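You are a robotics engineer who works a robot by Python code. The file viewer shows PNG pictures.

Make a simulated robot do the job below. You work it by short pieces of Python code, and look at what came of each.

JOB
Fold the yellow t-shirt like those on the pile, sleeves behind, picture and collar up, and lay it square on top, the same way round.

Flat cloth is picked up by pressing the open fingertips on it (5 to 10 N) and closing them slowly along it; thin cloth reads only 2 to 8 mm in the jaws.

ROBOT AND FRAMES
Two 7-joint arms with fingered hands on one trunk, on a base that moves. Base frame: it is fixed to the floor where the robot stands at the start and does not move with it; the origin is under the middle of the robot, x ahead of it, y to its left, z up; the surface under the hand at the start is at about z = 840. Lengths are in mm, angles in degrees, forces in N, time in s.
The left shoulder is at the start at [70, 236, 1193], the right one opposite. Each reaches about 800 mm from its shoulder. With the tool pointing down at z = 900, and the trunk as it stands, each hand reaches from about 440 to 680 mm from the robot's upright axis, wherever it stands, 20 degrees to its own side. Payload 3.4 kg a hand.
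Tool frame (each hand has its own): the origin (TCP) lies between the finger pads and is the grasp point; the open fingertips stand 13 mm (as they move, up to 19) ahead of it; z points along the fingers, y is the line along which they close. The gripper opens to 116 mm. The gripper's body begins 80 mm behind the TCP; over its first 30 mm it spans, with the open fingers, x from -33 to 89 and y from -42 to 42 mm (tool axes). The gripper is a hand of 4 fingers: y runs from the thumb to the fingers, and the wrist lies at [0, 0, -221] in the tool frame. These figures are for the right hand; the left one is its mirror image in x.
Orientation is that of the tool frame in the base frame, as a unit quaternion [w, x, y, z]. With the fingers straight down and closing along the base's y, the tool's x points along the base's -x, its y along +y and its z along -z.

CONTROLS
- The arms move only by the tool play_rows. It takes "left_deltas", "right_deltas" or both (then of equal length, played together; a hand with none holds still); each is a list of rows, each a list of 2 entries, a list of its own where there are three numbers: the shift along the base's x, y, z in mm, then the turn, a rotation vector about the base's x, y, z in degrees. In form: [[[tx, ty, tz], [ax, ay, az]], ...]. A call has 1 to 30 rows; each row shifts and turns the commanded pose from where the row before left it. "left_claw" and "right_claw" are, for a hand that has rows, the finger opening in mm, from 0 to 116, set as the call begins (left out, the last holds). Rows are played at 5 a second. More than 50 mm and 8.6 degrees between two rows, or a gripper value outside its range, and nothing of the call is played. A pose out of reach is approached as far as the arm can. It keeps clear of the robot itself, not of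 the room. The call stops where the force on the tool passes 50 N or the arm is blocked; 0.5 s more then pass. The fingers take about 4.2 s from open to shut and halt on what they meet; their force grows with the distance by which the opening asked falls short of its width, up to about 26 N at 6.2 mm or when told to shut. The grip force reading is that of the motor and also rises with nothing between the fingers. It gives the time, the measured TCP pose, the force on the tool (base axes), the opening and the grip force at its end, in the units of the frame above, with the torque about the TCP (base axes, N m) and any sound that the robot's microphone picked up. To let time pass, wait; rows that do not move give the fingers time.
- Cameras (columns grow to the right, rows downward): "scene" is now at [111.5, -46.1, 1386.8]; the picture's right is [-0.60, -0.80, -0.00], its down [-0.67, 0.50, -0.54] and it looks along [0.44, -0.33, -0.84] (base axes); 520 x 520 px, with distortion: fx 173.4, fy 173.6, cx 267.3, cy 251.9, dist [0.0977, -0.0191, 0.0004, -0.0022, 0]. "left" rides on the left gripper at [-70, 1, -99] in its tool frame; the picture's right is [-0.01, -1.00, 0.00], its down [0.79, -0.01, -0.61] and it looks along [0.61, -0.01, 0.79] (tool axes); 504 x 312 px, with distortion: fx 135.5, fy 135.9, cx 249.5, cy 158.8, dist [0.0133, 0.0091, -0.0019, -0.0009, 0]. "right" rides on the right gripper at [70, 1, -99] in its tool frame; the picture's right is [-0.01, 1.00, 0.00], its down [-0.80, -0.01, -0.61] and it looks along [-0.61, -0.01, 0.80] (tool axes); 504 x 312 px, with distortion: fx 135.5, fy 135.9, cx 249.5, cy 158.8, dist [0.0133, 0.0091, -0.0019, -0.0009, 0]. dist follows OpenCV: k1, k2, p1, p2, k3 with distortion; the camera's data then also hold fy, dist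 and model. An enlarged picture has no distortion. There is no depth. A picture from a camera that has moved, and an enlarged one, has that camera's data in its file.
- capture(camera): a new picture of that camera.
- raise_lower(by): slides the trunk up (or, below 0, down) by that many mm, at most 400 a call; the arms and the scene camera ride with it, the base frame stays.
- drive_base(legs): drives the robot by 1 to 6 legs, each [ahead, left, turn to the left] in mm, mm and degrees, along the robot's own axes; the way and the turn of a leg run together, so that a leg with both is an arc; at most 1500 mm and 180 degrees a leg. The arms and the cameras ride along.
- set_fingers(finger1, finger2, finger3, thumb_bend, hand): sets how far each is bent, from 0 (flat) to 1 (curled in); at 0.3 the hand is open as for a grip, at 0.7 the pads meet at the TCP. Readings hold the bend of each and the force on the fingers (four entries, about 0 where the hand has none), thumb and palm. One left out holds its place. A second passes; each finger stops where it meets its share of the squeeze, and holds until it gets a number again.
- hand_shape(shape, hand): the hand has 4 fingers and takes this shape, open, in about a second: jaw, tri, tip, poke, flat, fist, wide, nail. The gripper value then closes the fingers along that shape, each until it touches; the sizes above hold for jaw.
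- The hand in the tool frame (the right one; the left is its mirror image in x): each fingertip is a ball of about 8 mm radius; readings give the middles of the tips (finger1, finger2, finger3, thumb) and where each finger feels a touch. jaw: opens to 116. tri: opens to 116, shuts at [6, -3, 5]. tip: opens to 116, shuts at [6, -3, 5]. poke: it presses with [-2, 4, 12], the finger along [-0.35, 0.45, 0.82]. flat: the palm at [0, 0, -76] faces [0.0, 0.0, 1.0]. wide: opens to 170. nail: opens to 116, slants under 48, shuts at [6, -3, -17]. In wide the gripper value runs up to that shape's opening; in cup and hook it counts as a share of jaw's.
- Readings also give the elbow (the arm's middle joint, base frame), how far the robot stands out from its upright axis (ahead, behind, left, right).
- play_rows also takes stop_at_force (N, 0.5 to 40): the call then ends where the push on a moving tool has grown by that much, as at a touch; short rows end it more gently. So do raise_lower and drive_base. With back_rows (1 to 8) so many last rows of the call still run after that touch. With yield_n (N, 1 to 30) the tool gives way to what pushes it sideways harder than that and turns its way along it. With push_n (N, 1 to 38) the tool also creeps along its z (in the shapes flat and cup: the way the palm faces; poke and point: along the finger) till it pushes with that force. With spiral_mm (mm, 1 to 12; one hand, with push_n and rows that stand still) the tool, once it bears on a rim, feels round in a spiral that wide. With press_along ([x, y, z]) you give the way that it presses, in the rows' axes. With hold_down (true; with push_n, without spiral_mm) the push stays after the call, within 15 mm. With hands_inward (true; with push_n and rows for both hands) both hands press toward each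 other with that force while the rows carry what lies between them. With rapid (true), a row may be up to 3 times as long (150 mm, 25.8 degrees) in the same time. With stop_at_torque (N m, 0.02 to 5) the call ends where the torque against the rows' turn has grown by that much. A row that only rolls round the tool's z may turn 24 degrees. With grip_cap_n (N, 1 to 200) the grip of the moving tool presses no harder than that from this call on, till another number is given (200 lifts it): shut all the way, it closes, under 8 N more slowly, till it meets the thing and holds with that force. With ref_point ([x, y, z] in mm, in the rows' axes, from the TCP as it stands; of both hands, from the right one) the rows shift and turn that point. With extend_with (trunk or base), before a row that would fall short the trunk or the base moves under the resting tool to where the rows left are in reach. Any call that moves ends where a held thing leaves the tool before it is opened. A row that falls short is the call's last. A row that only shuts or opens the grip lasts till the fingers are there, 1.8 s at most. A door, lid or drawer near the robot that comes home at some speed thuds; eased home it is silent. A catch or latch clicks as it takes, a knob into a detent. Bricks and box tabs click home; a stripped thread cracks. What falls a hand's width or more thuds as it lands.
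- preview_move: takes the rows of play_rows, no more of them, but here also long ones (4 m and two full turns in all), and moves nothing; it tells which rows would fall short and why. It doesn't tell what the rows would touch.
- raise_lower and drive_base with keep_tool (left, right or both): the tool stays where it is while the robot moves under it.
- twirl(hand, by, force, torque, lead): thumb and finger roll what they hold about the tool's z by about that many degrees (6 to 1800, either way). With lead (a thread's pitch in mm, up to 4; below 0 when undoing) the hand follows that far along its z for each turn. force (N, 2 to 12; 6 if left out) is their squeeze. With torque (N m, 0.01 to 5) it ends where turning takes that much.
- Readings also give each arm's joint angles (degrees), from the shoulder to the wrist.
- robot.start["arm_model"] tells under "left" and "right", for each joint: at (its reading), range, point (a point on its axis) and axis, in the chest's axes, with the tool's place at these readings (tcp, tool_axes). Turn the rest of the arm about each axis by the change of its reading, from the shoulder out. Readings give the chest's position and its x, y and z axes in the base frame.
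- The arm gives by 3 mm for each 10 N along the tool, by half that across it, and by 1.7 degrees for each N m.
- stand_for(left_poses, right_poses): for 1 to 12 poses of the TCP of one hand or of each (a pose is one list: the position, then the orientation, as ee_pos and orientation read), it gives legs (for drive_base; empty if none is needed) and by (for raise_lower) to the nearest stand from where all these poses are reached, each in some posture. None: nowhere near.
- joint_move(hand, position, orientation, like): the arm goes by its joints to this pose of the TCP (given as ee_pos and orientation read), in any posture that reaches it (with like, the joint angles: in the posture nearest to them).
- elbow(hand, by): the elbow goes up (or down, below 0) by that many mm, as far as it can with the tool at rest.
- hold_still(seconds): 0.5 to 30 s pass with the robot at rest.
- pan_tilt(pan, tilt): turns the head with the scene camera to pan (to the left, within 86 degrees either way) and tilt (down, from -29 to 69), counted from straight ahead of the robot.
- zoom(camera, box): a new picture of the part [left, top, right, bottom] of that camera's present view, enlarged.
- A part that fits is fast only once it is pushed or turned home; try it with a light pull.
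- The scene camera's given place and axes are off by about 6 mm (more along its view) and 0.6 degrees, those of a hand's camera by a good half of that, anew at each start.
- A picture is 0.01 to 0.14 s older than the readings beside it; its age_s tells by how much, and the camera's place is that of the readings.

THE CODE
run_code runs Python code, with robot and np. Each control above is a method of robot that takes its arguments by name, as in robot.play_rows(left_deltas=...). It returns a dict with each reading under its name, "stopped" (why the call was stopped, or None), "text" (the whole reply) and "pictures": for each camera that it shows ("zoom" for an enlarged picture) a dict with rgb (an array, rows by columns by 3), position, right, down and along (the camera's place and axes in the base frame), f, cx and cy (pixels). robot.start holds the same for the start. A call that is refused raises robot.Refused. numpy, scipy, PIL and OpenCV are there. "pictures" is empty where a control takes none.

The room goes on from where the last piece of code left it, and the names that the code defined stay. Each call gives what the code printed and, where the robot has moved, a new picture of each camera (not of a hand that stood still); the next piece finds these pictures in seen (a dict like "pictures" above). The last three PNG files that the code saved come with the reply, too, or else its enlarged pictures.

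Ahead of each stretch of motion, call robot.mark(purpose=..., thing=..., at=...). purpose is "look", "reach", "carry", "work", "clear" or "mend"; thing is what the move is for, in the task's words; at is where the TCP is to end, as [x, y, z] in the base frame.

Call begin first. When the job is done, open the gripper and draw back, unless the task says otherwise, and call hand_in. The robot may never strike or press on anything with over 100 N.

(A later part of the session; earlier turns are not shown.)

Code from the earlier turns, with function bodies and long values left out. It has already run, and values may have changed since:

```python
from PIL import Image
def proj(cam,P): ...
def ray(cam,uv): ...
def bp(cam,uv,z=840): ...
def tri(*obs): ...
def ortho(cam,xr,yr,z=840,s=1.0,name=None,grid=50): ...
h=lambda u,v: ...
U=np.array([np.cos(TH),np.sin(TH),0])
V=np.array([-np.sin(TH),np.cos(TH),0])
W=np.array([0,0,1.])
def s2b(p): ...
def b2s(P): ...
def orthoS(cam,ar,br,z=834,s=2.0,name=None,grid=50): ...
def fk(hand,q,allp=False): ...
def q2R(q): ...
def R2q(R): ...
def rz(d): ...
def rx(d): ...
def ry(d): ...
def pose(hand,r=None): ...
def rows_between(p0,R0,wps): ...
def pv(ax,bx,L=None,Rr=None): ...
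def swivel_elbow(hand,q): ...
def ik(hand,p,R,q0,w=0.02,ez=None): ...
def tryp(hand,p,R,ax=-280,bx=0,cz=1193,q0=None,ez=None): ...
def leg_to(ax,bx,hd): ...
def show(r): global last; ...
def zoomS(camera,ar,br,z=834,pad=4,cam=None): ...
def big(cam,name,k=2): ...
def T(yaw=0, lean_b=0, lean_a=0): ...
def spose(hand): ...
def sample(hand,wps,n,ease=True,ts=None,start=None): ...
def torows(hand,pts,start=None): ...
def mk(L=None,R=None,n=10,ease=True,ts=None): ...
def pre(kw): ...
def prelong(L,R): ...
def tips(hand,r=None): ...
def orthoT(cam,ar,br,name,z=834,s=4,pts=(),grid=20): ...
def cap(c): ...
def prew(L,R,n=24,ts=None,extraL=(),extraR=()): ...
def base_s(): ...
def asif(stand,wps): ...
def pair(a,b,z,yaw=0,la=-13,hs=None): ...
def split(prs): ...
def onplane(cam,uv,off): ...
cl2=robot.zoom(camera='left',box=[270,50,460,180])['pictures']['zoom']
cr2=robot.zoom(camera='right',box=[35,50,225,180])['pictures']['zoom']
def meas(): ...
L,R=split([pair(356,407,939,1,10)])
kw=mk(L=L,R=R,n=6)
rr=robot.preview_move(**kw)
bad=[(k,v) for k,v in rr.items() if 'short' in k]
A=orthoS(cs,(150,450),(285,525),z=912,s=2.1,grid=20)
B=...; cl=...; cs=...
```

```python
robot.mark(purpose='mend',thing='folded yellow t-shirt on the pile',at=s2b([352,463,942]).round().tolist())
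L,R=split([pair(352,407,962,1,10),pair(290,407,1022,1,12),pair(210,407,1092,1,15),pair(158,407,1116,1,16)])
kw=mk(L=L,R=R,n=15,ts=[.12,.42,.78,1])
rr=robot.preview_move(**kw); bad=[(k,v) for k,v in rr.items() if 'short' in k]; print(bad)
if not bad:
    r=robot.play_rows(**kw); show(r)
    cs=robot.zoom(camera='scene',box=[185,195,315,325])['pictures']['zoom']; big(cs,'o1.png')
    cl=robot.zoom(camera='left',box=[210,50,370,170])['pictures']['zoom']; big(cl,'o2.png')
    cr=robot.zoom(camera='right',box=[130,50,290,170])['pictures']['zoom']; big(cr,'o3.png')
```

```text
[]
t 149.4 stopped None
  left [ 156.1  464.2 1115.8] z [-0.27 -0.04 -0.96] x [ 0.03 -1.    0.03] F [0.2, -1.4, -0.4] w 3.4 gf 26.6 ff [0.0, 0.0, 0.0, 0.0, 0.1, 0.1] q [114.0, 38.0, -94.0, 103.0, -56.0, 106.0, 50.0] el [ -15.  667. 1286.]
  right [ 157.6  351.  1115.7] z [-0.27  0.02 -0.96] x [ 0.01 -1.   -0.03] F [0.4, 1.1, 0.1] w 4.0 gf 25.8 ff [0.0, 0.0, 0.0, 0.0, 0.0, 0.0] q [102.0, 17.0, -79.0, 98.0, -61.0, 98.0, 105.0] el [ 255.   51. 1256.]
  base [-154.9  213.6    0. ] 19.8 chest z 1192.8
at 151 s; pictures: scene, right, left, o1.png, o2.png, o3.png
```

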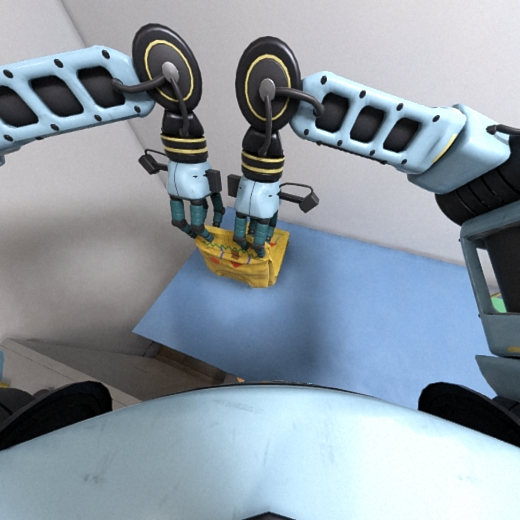

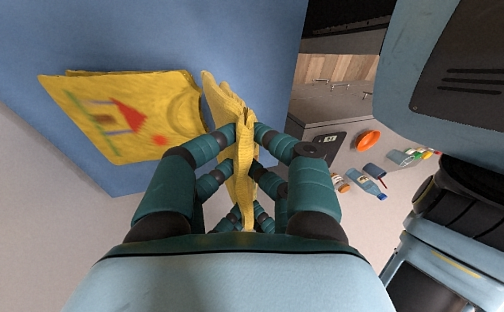

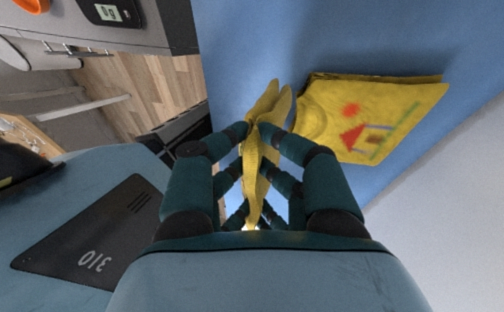

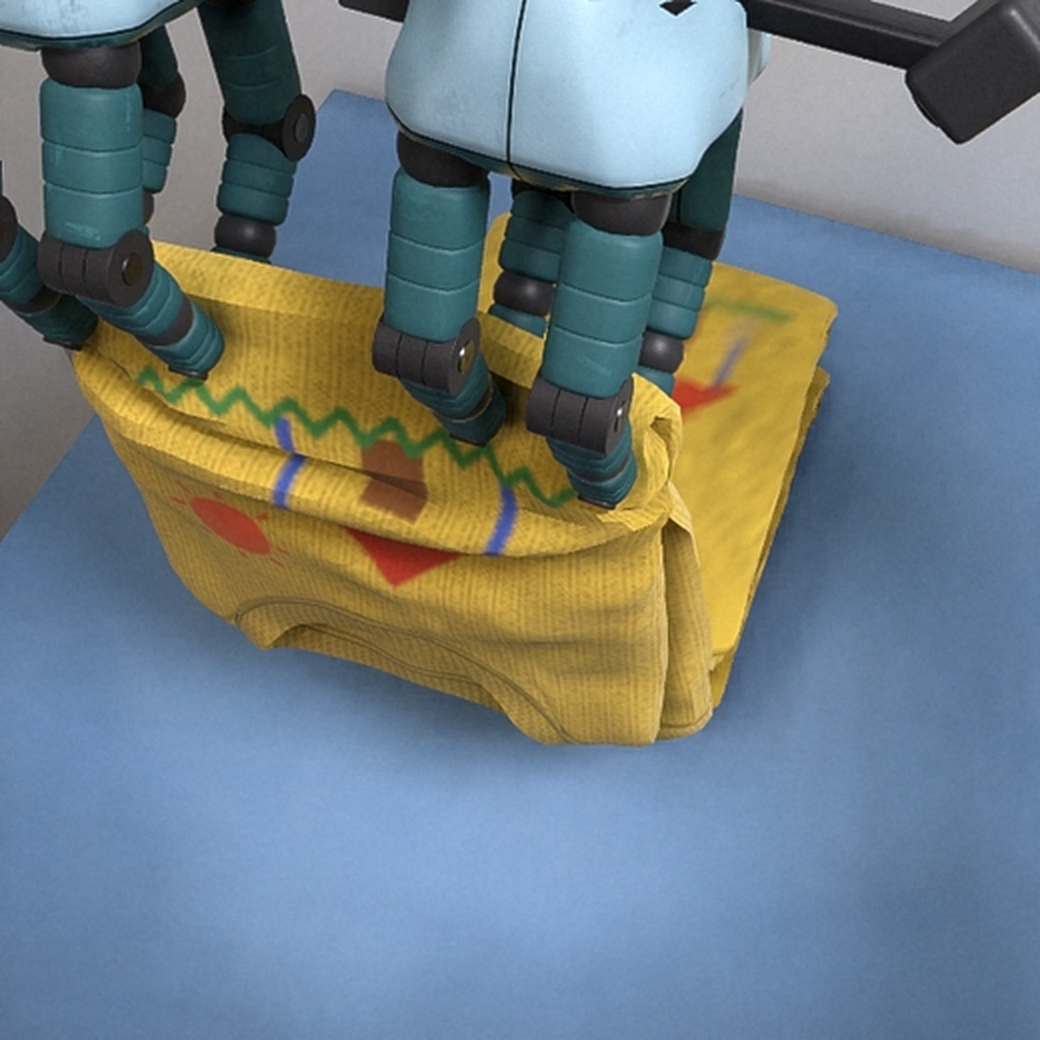

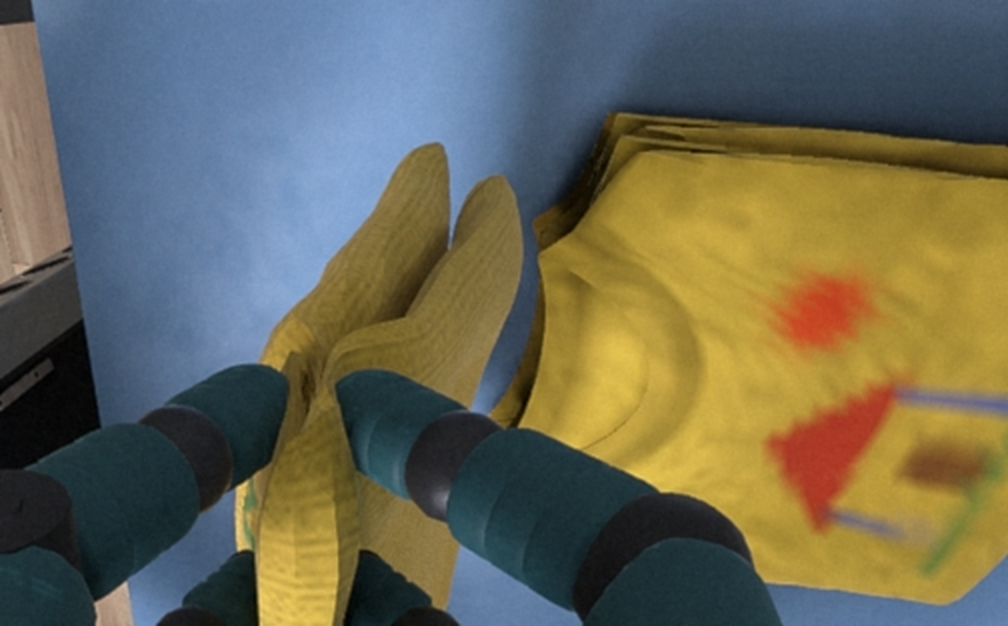

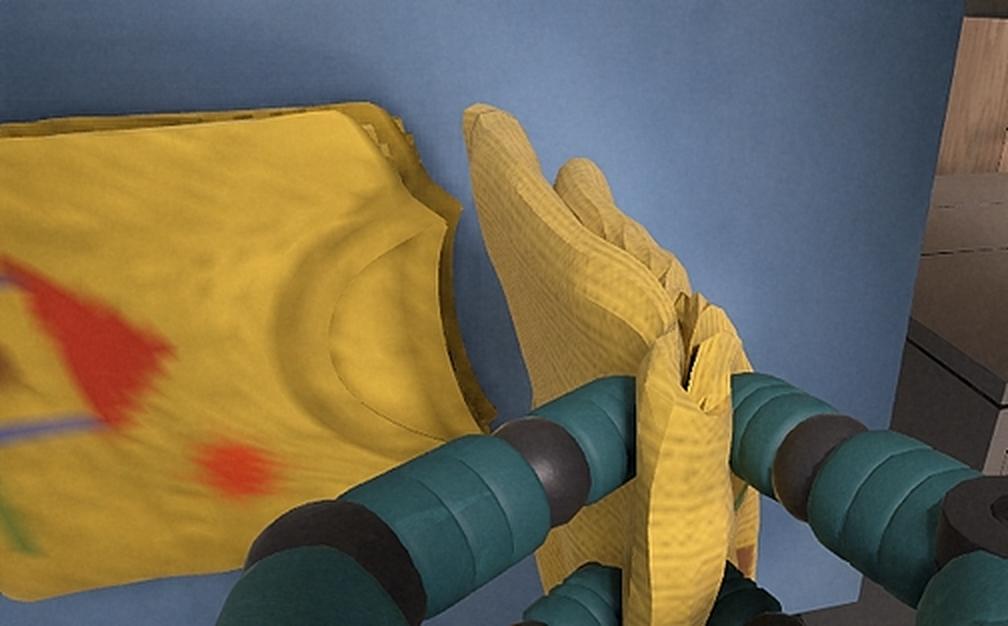

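```python
L,R=split([pair(167,407,1090,1,16),pair(205,407,1068,1,16),pair(290,407,990,1,14),pair(330,407,955,1,11),pair(350,407,942,1,10)])
kw=mk(L=L,R=R,n=20,ts=[.13,.28,.66,.86,1],ease=False)
rr=robot.preview_move(**kw); bad=[(k,v) for k,v in rr.items() if 'short' in k]; print(bad)
if not bad:
    r=robot.play_rows(**kw); show(r)
    cs=zoomS('scene',(160,450),(290,520),z=900); big(cs,'o1.png')
    cl=robot.zoom(camera='left',box=[40,40,380,260])['pictures']['zoom']; big(cl,'o2.png')
    cr=robot.zoom(camera='right',box=[124,40,464,260])['pictures']['zoom']; big(cr,'o3.png')
```

```text
[]
t 156.2 stopped None
  left [349.  462.  942.4] z [-0.18 -0.04 -0.98] x [ 0.02 -1.    0.03] F [-0.5, -0.8, 0.0] w 3.4 gf 26.2 ff [0.0, 0.0, 0.0, 0.0, 0.0, 0.0] q [92.0, 5.0, -103.0, 46.0, -74.0, 91.0, 21.0] el [  92.  546. 1197.]
  right [351.3 350.9 942.1] z [-0.18  0.03 -0.98] x [ 0.02 -1.   -0.04] F [-0.8, 0.6, 0.7] w 4.0 gf 26.1 ff [0.1, 0.1, 0.0, 0.0, 0.0, 0.1] q [87.0, 14.0, -92.0, 66.0, -81.0, 88.0, 69.0] el [ 260.   65. 1180.]
  base [-154.9  213.6    0. ] 19.8 chest z 1192.9
at 158 s; pictures: scene, right, left, o1.png, o2.png, o3.png
```

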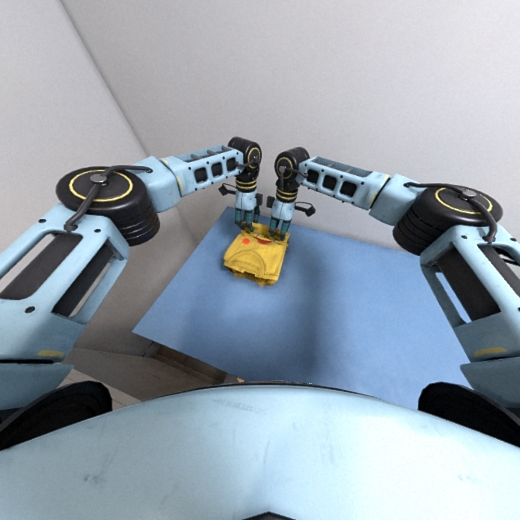

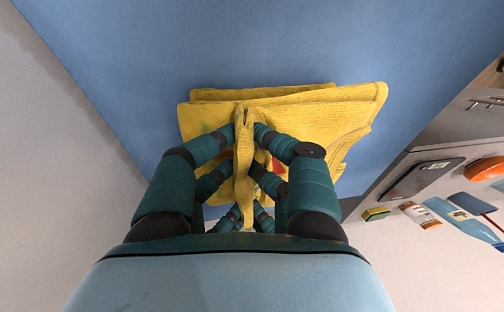

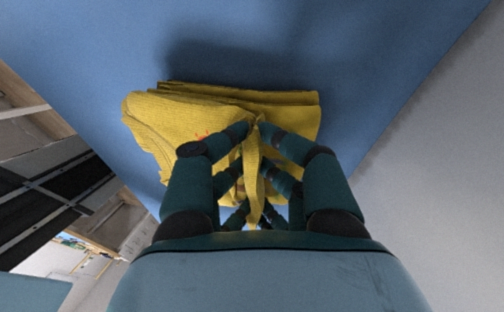

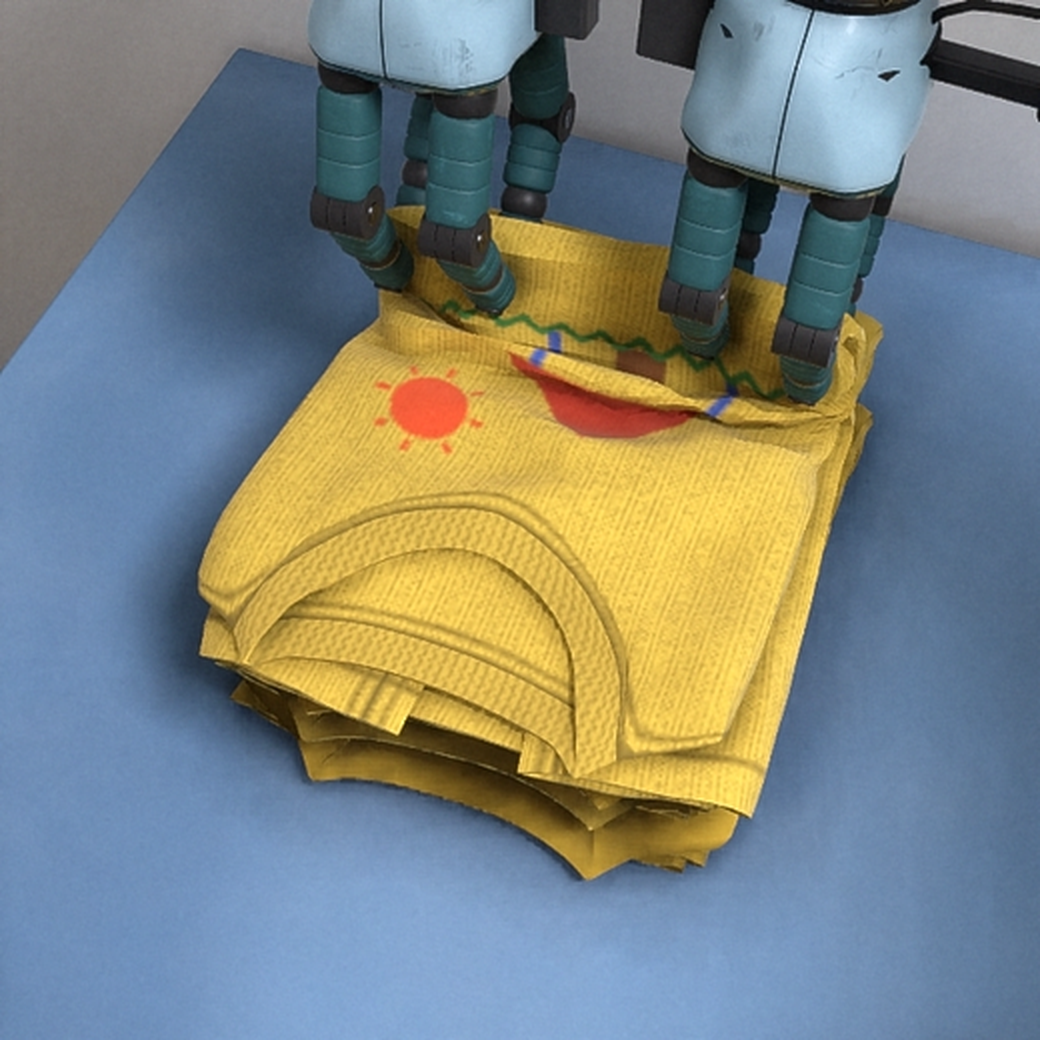

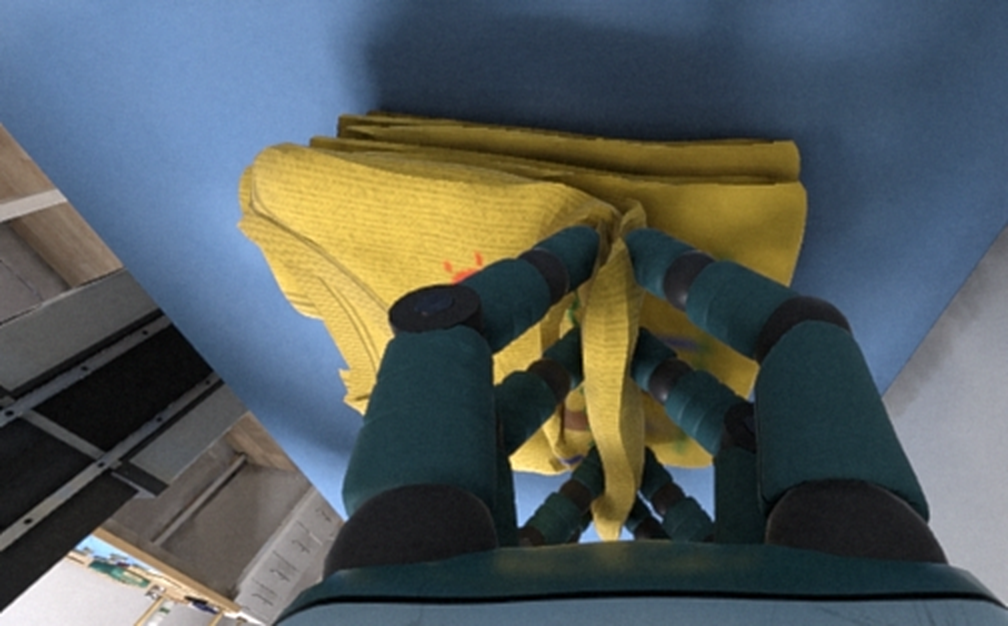

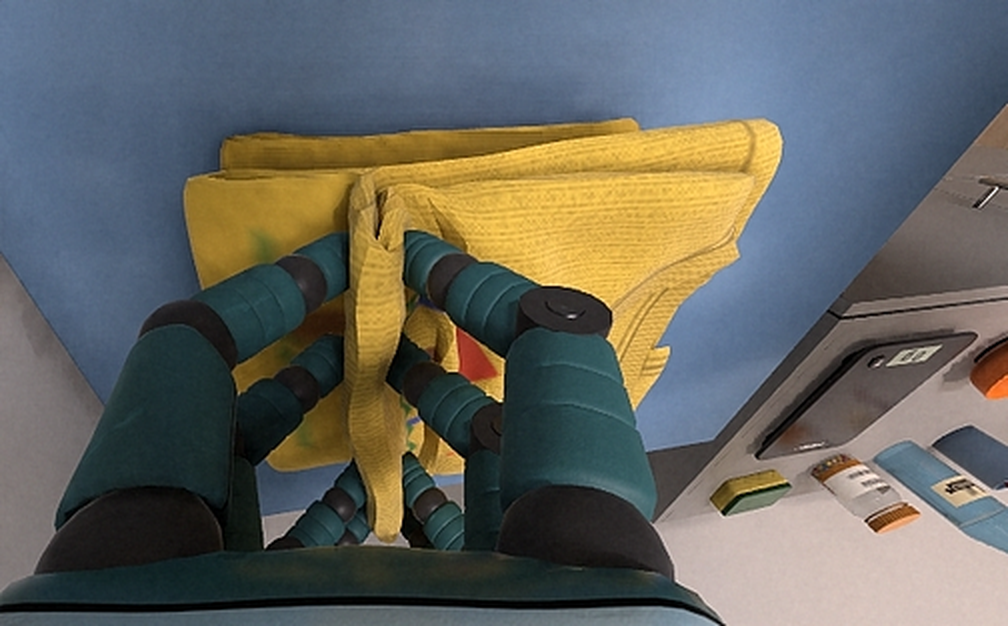

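```python
for nm,obs in (('shR',[(cs,(722,740)),(cr,(754,180))]),('hemR',[(cs,(753,817)),(cr,(781,135))]),('collarR',[(cs,(574,778)),(cr,(740,257))]),('shL',[(cs,(199,592)),(cl,(258,155))]),('hemL',[(cs,(200,655)),(cl,(240,175))]),('collarL',[(cs,(247,663)),(cl,(238,222))]),('flapL',[(cs,(397,736)),(cr,(669,347))])):
    P,e=tri(*[(c,h(*uv)) for c,uv in obs]); print(nm,b2s(P).round(),e)
print('pile',b2s(bp(cl,[h(310,138),h(803,183)],885)).round(),b2s(bp(cr,[h(186,178)],885)).round())
orthoS(cs,(140,450),(285,525),z=910,s=3.3,grid=20,name='o1.png');
```

```text
shR [212. 321. 914.] [1.5, 1.5]
hemR [197. 307. 903.] [2.9, 2.9]
collarR [188. 358. 909.] [0.8, 0.8]
shL [210. 492. 907.] [0.9, 0.9]
hemL [191. 482. 903.] [1.3, 1.3]
collarL [189. 465. 912.] [0.0, 0.0]
flapL [187. 416. 902.] [1.8, 1.8]
pile [[214. 493. 885.]
 [410. 491. 885.]] [[416. 323. 885.]]
at 158 s; pictures: o1.png
```

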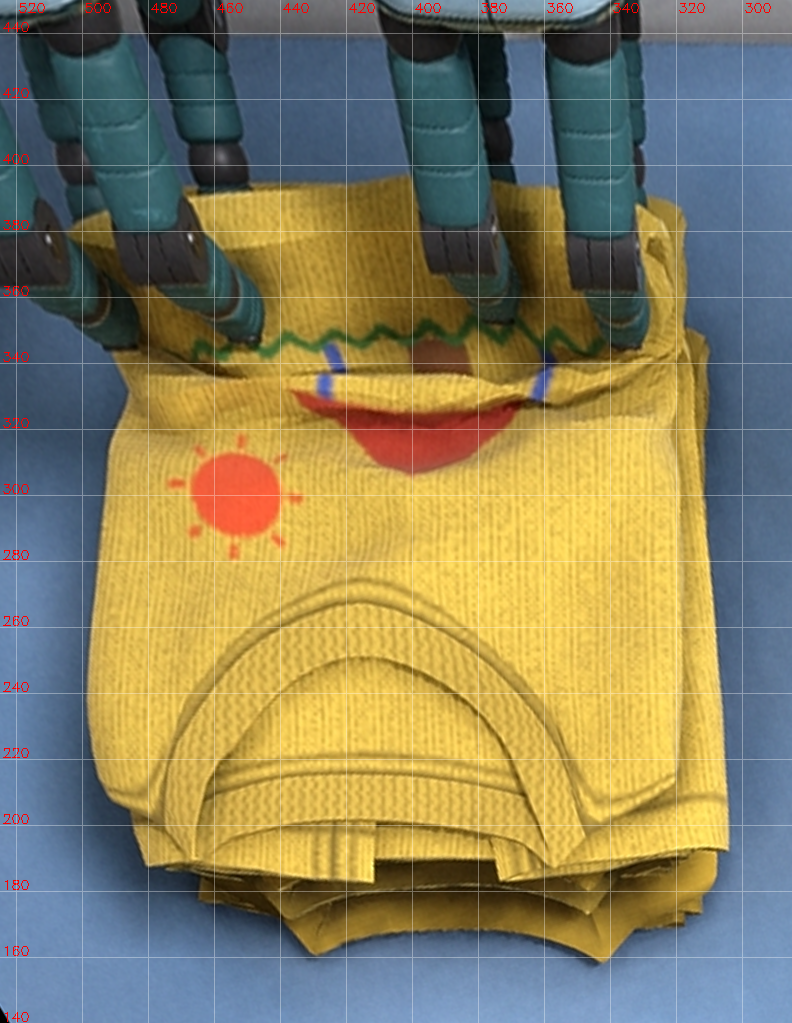

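```python
L,R=split([pair(355,407,941,1,10),pair(362,407,941,1,9),pair(385,407,942,1,4)])
robot.mark(purpose='clear',thing='folded yellow t-shirt on the pile',at=s2b([385,463,942]).round().tolist())
kw=mk(L=L,R=R,n=9,ts=[.2,.5,1],ease=False)
rr=robot.preview_move(**kw); bad=[(k,v) for k,v in rr.items() if 'short' in k]; print(bad)
if not bad:
    r=robot.play_rows(**kw,left_claw=46,right_claw=46); show(r)
    cs=zoomS('scene',(160,450),(290,520),z=900); big(cs,'o1.png')
    cl=robot.zoom(camera='left',box=[20,40,360,260])['pictures']['zoom']; big(cl,'o2.png')
    cr=robot.zoom(camera='right',box=[144,40,484,260])['pictures']['zoom']; big(cr,'o3.png')
```

```text
[]
t 161.0 stopped None
  left [384.2 463.  941.6] z [-0.07 -0.04 -1.  ] x [ 0.02 -1.    0.04] F [0.2, 0.4, 0.2] w 46.1 gf 0.1 ff [0.0, 0.0, 0.1, 0.1, 0.1, 0.0] q [92.0, 2.0, -103.0, 39.0, -76.0, 86.0, 18.0] el [  98.  530. 1195.]
  right [386.8 350.7 940.8] z [-0.07  0.04 -1.  ] x [ 0.01 -1.   -0.04] F [-1.0, 0.2, -0.1] w 47.3 gf 0.1 ff [0.0, 0.0, 0.0, 0.0, 0.0, 0.0] q [88.0, 14.0, -93.0, 62.0, -85.0, 85.0, 67.0] el [ 259.   70. 1184.]
  base [-154.9  213.6    0. ] 19.8 chest z 1192.9
at 161 s; pictures: scene, right, left, o1.png, o2.png, o3.png
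```

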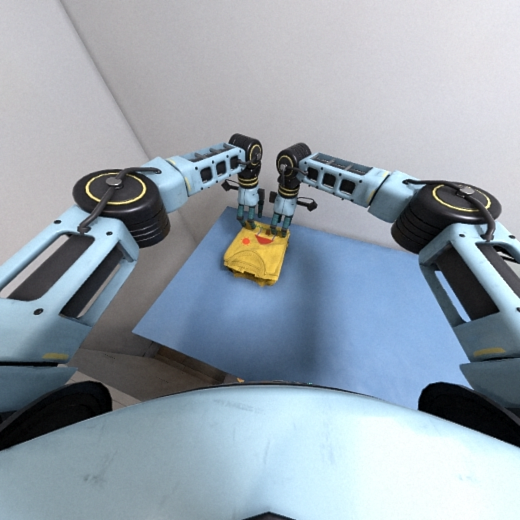

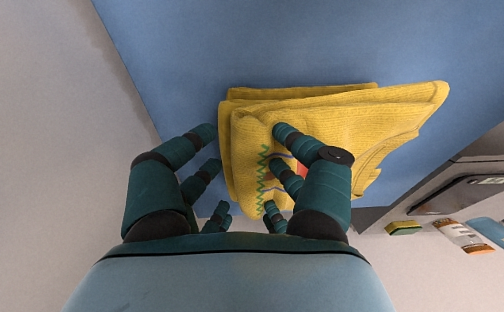

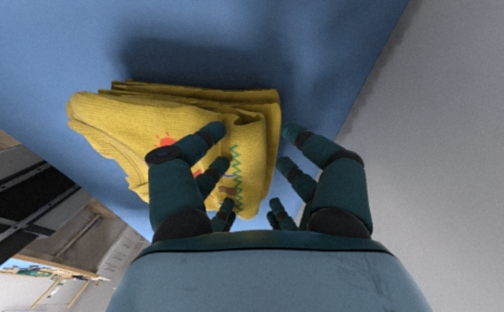

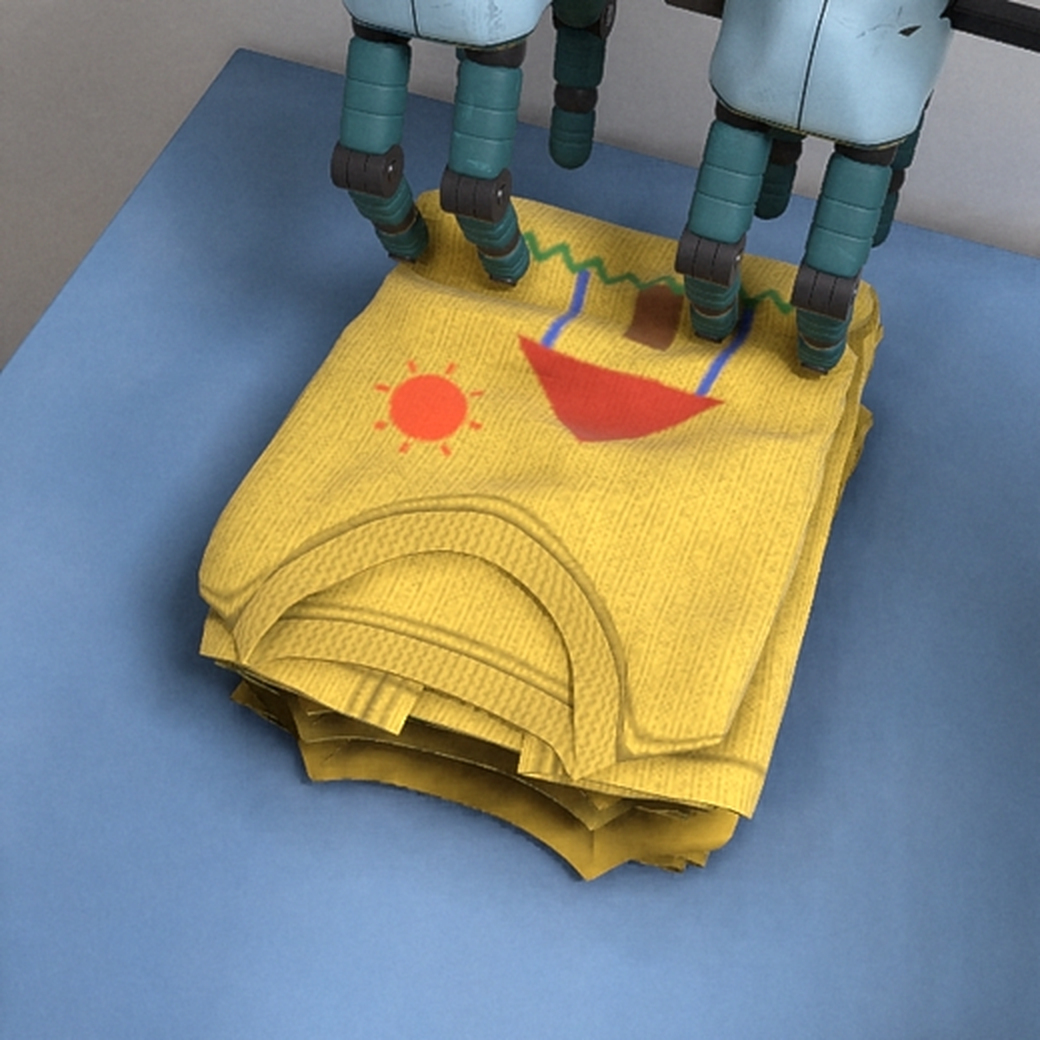

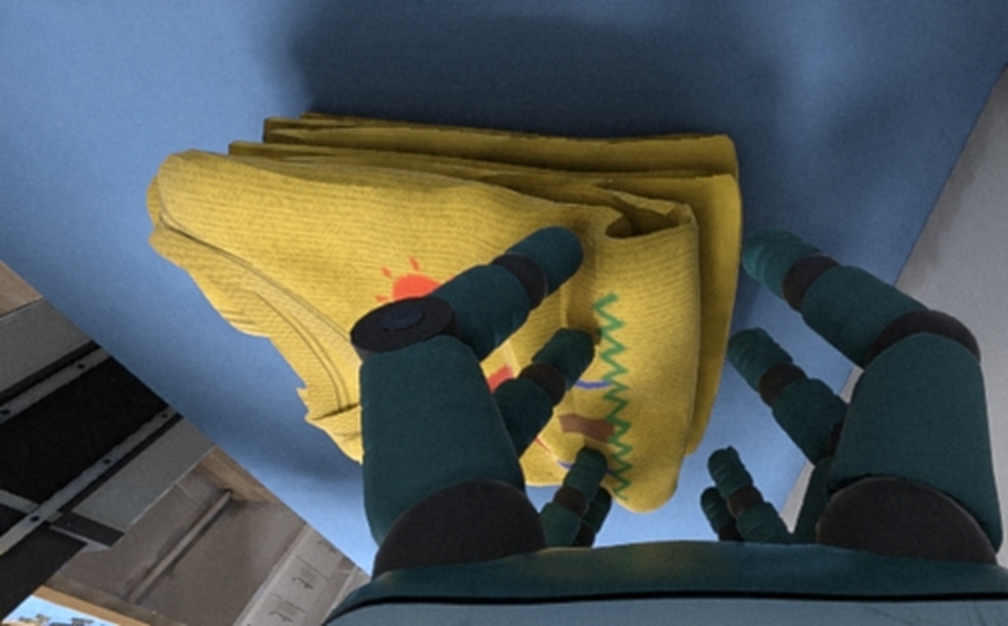

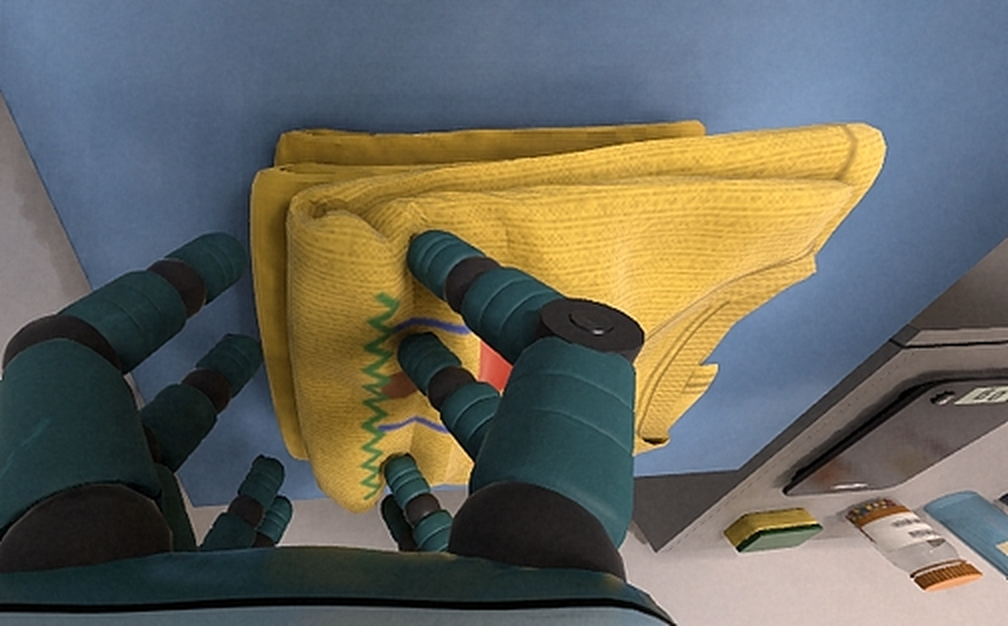

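```python
robot.mark(purpose='work',thing='smooth the fold of the yellow t-shirt',at=s2b([432,463,943]).round().tolist())
L,R=split([pair(395,407,938,1,1),pair(415,407,940,1,-4),pair(432,407,943,1,-9)])
kw=mk(L=L,R=R,n=7,ts=[.25,.65,1],ease=False)
rr=robot.preview_move(**kw); bad=[(k,v) for k,v in rr.items() if 'short' in k]; print(bad)
if not bad:
    r=robot.play_rows(**kw); show(r)
    cs=zoomS('scene',(160,450),(290,520),z=900); big(cs,'o1.png')
    cl=robot.zoom(camera='left',box=[0,40,320,260])['pictures']['zoom']; big(cl,'o2.png')
    cr=robot.zoom(camera='right',box=[184,40,504,260])['pictures']['zoom']; big(cr,'o3.png')
```

```text
[]
t 163.0 stopped None
  left [430.6 463.3 942.7] z [ 0.16 -0.03 -0.99] x [ 0.01 -1.    0.04] F [-0.2, 0.0, -0.1] w 46.1 gf 0.0 ff [0.0, 0.0, 0.1, 0.0, 0.1, 0.0] q [92.0, 3.0, -103.0, 41.0, -80.0, 74.0, 19.0] el [  96.  536. 1196.]
  right [433.1 350.7 943.1] z [ 0.15  0.04 -0.99] x [ 0.02 -1.   -0.04] F [0.1, 0.2, -0.2] w 47.3 gf 0.1 ff [0.0, 0.0, 0.0, 0.0, 0.1, 0.0] q [91.0, 14.0, -97.0, 64.0, -94.0, 79.0, 69.0] el [ 260.   68. 1192.]
  base [-154.9  213.6    0. ] 19.8 chest z 1192.9
at 165 s; pictures: scene, right, left, o1.png, o2.png, o3.png
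```

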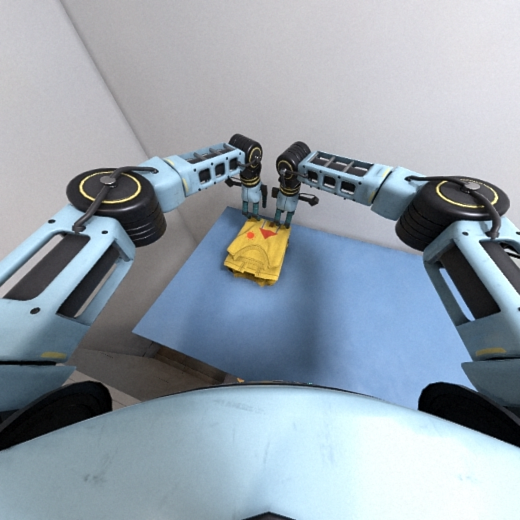

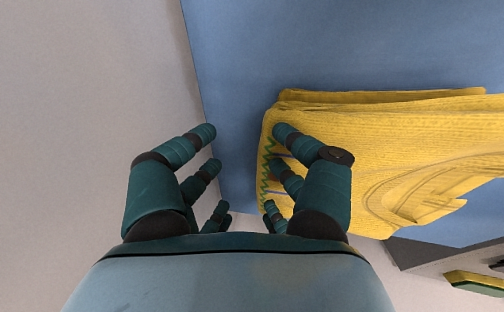

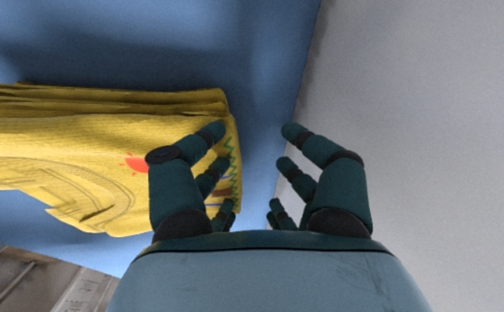

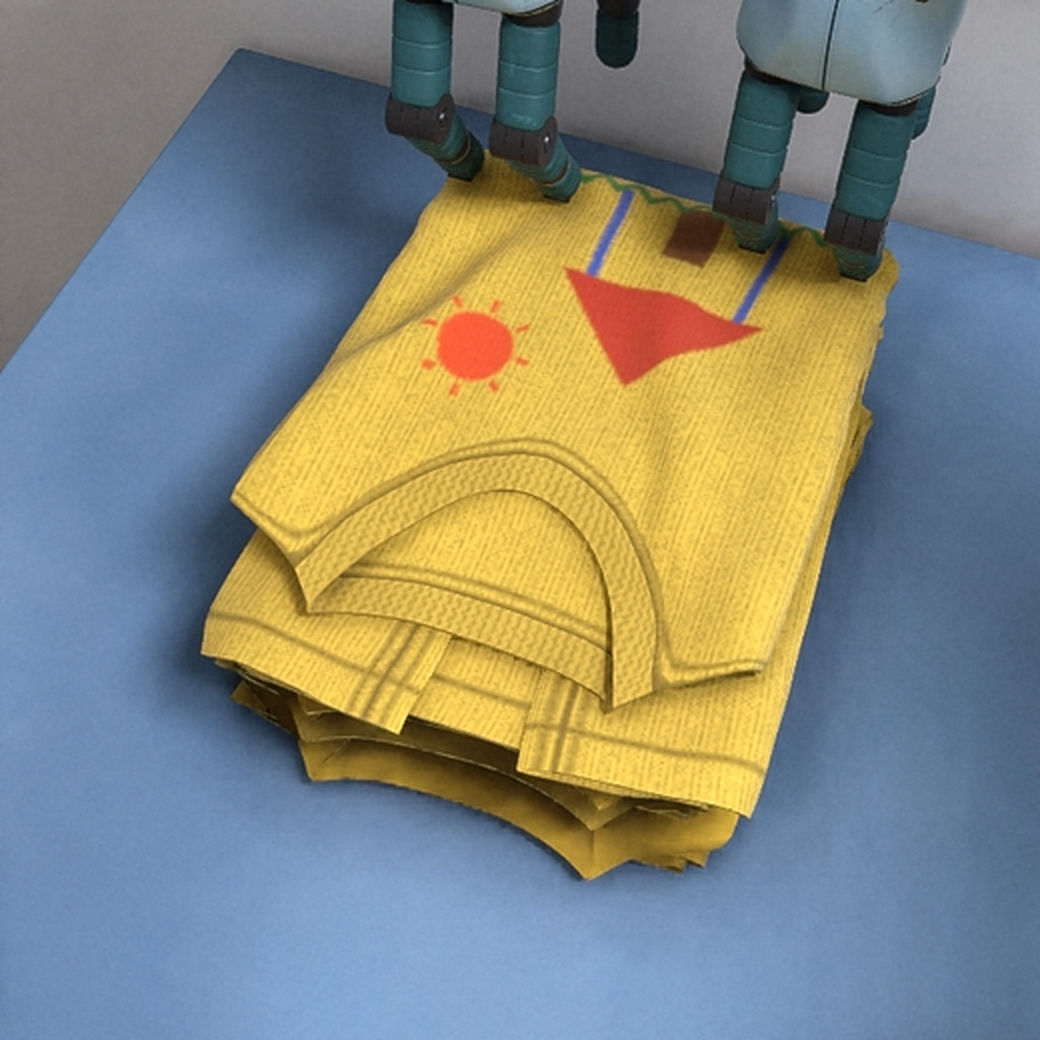

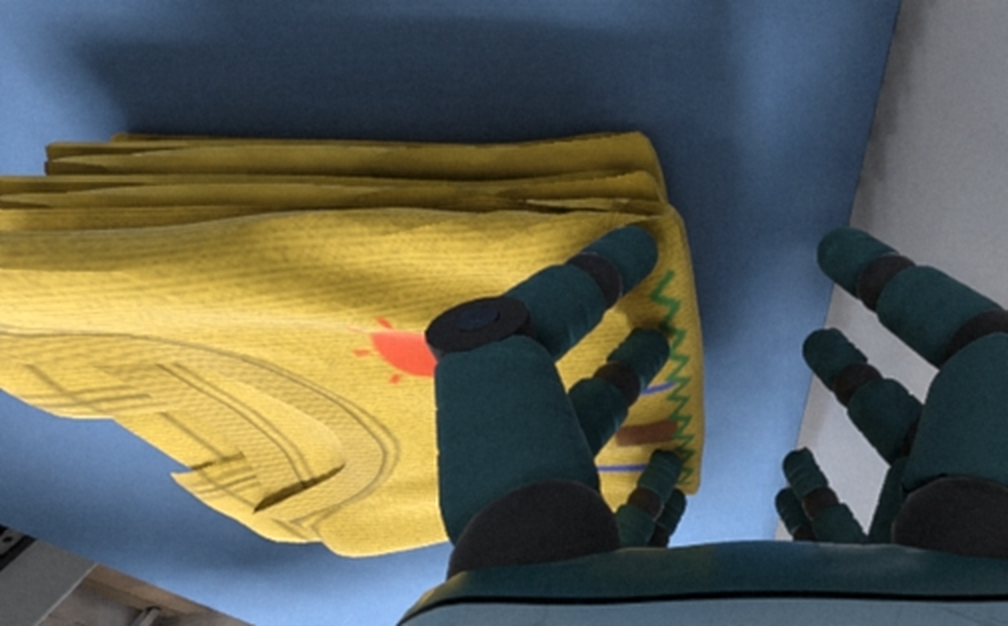

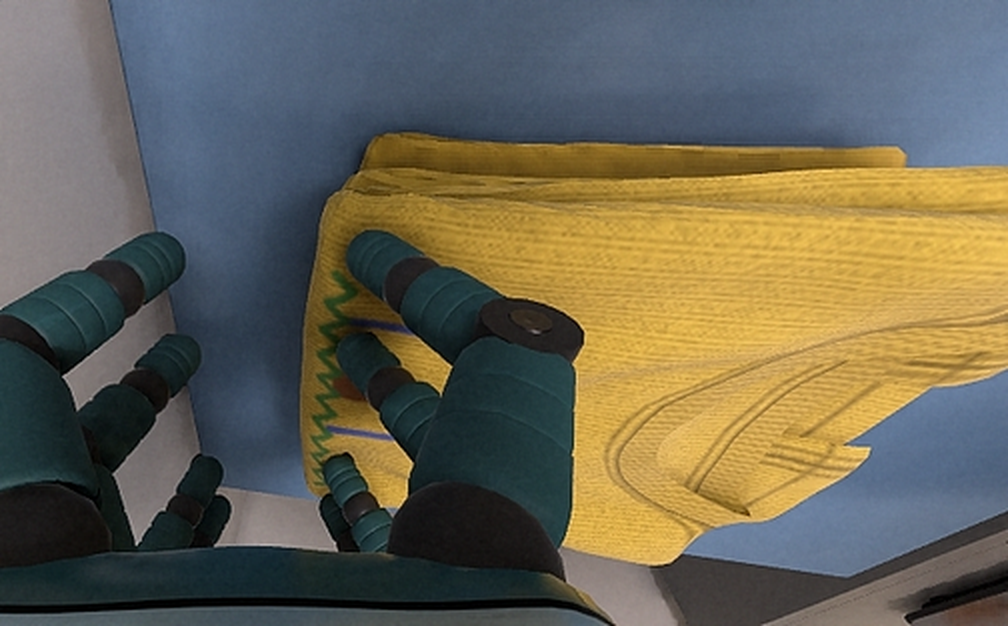

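```python
for nm,c,uv in (('collar',cs,[(308,612),(610,712)]),('sh',cs,[(232,497),(767,668)])): print(nm,b2s(bp(c,[h(*p) for p in uv],913)).round()[:,:2].tolist())
print('fold',b2s(bp(cl,[h(680,215),h(703,380)],910)).round()[:,:2].tolist(),b2s(bp(cr,[h(326,205),h(303,400)],910)).round()[:,:2].tolist())
robot.mark(purpose='mend',thing='collar half of the yellow t-shirt',at=s2b([263,460,930]).round().tolist())
L,R=split([pair(428,407,960,1,-9),pair(360,408,972,1,-9),pair(292,408,955,1,-9),pair(286,408,931,1,-9)])
kw=mk(L=L,R=R,n=11,ts=[.14,.45,.78,1])
rr=robot.preview_move(**kw); bad=[(k,v) for k,v in rr.items() if 'short' in k]; print(bad)
if not bad:
    r=robot.play_rows(**kw); show(r); print(tips('left').round(),tips('right').round())
    cs=zoomS('scene',(160,450),(290,520),z=900); big(cs,'o1.png')
    cl=robot.zoom(camera='left',box=[120,60,440,240])['pictures']['zoom']; big(cl,'o2.png')
    cr=robot.zoom(camera='right',box=[60,60,380,240])['pictures']['zoom']; big(cr,'o3.png')
```

```text
collar [[211.0, 455.0], [210.0, 354.0]]
sh [[243.0, 497.0], [240.0, 315.0]]
fold [[419.0, 483.0], [426.0, 403.0]] [[424.0, 327.0], [427.0, 424.0]]
[]
t 168.2 stopped None
  left [285.2 463.7 931.2] z [ 0.16 -0.03 -0.99] x [ 0.01 -1.    0.04] F [0.6, 0.2, 1.1] w 46.1 gf 0.1 ff [0.0, 0.0, 0.0, 0.1, 0.0, 0.1] q [101.0, 33.0, -110.0, 100.0, -89.0, 67.0, 48.0] el [  19.  657. 1228.]
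  right [286.1 352.3 931.9] z [ 0.16  0.03 -0.99] x [ 0.02 -1.   -0.03] F [0.4, 0.3, 1.2] w 46.8 gf 0.1 ff [0.0, 0.0, 0.0, 0.0, 0.0, 0.0] q [93.0, 19.0, -100.0, 98.0, -98.0, 80.0, 99.0] el [ 263.   43. 1200.]
  base [-154.9  213.6    0. ] 19.8 chest z 1192.3
[[255. 482. 920.]
 [255. 445. 922.]
 [317. 445. 932.]
 [316. 483. 930.]] [[257. 333. 922.]
 [256. 371. 923.]
 [317. 372. 932.]
 [319. 334. 932.]]
at 168 s; pictures: scene, right, left, o1.png, o2.png, o3.png
```

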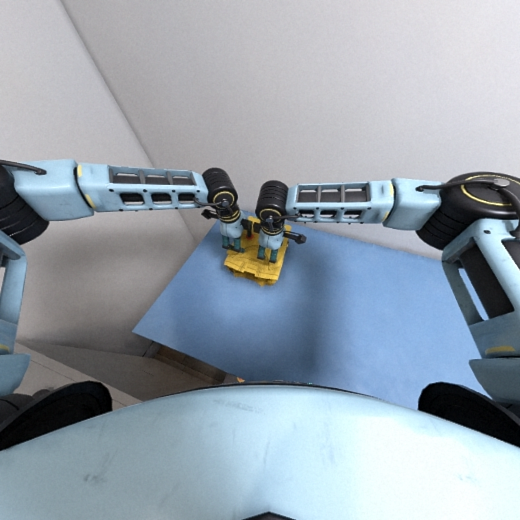

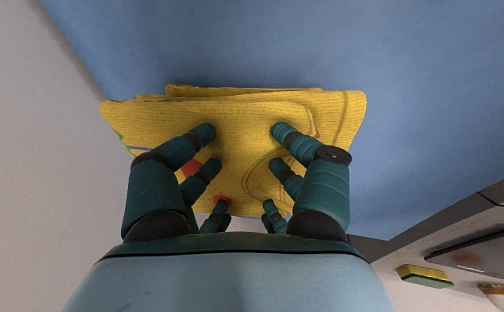

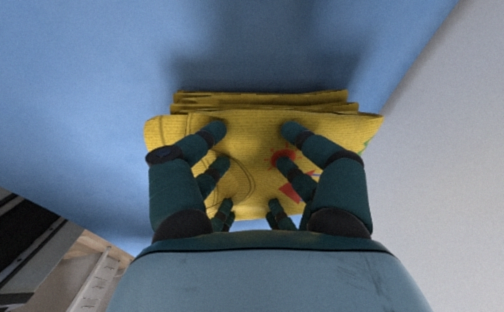

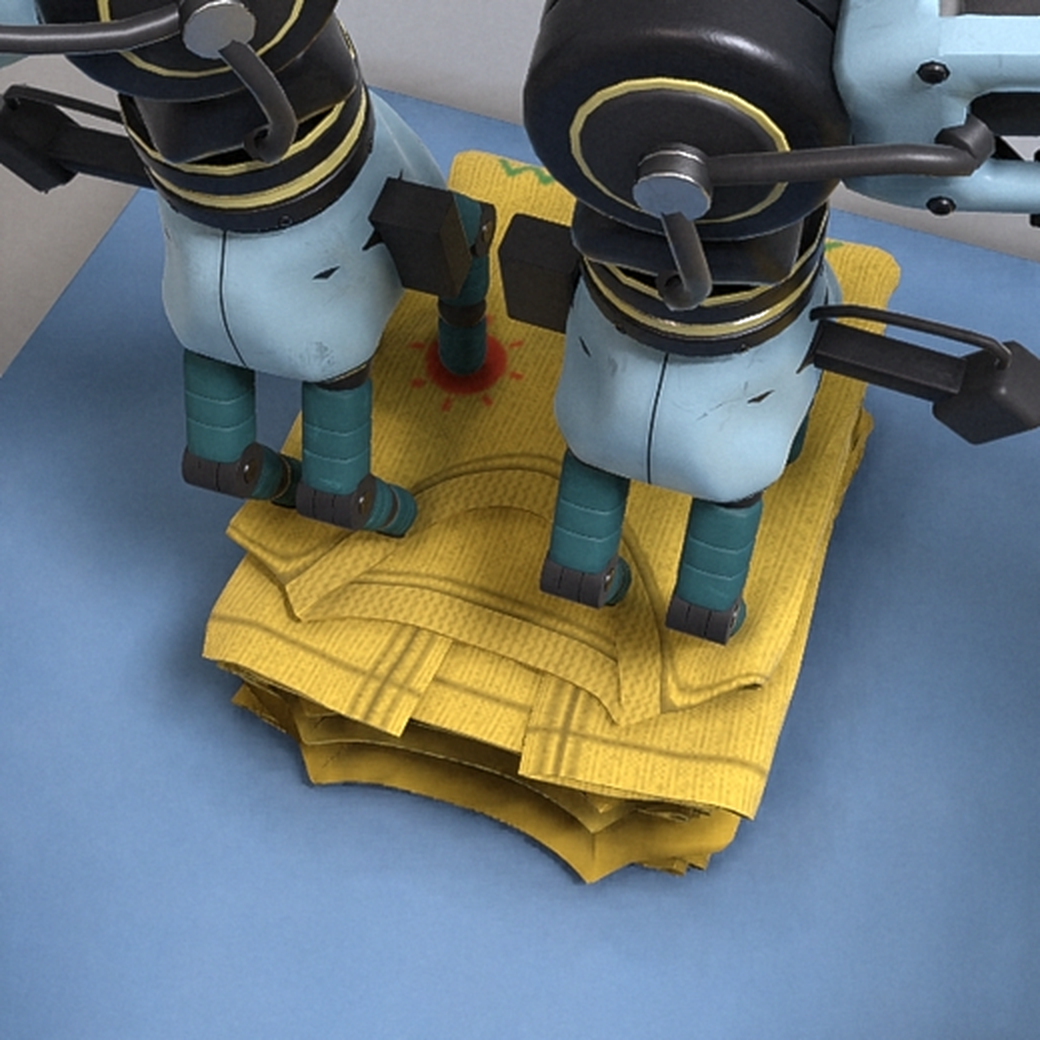

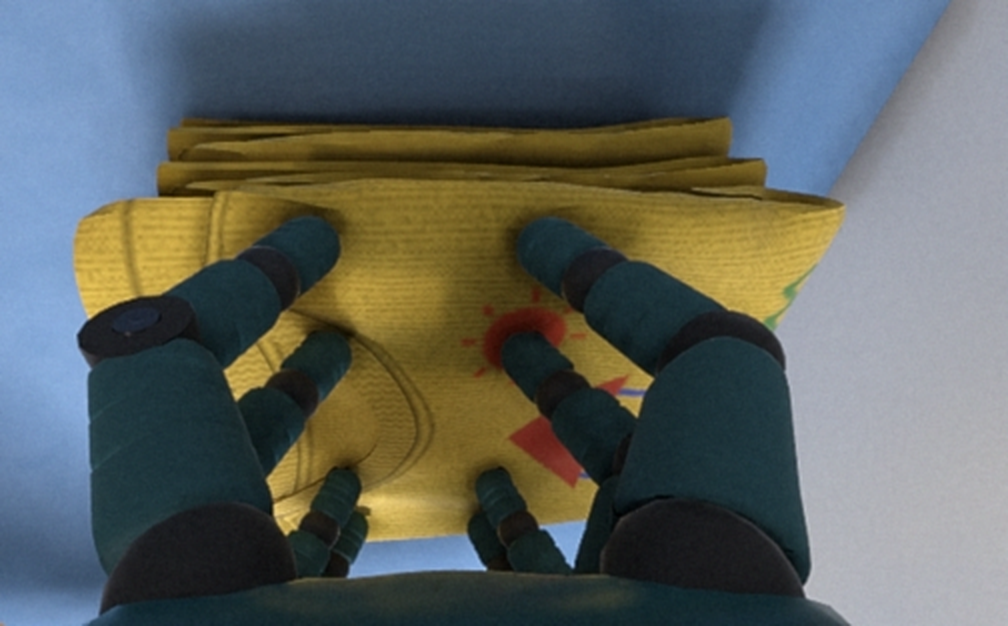

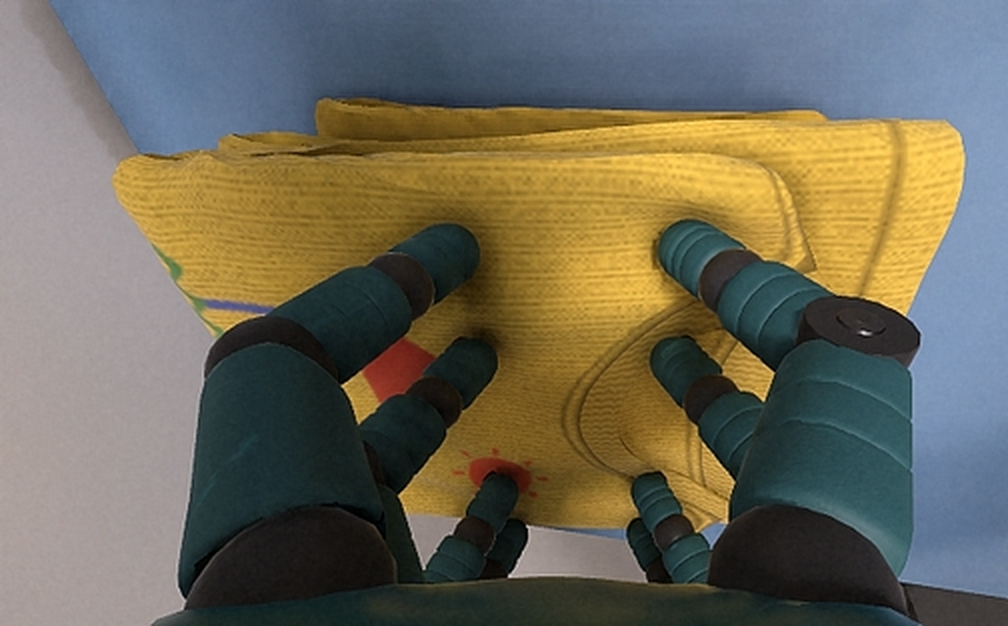

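```python
A=orthoS(cs,(140,450),(285,525),z=910,s=2.1,grid=20)
st=[(U*-4+V*-0.3+W*0.25).round(2).tolist(),[0,0,0]]
r=robot.play_rows(left_deltas=[st]*4,right_deltas=[st]*4); show(r)
cs=zoomS('scene',(160,450),(290,520),z=900); big(cs,'o1.png')
B=orthoS(cs,(140,450),(285,525),z=910,s=2.1,grid=20); Image.fromarray(np.hstack([A,B])).save('o2.png')
cr=robot.zoom(camera='right',box=[60,60,380,240])['pictures']['zoom']; big(cr,'o3.png')
```

```text
t 169.5 stopped None
  left [269.3 461.8 931.9] z [ 0.16 -0.03 -0.99] x [ 0.01 -1.    0.04] F [1.4, -0.5, 0.3] w 46.0 gf 0.1 ff [0.0, 0.1, 0.0, 0.0, 0.0, 0.1] q [101.0, 35.0, -110.0, 104.0, -90.0, 67.0, 50.0] el [  10.  663. 1230.]
  right [270.4 351.2 932.5] z [ 0.16  0.03 -0.99] x [ 0.02 -1.   -0.03] F [1.2, 0.2, 0.0] w 47.2 gf 0.0 ff [0.1, 0.0, 0.0, 0.0, 0.1, 0.0] q [93.0, 19.0, -100.0, 101.0, -99.0, 81.0, 102.0] el [ 263.   43. 1201.]
  base [-154.8  213.6    0. ] 19.8 chest z 1192.3
at 170 s; pictures: scene, right, left, o1.png, o2.png, o3.png
```

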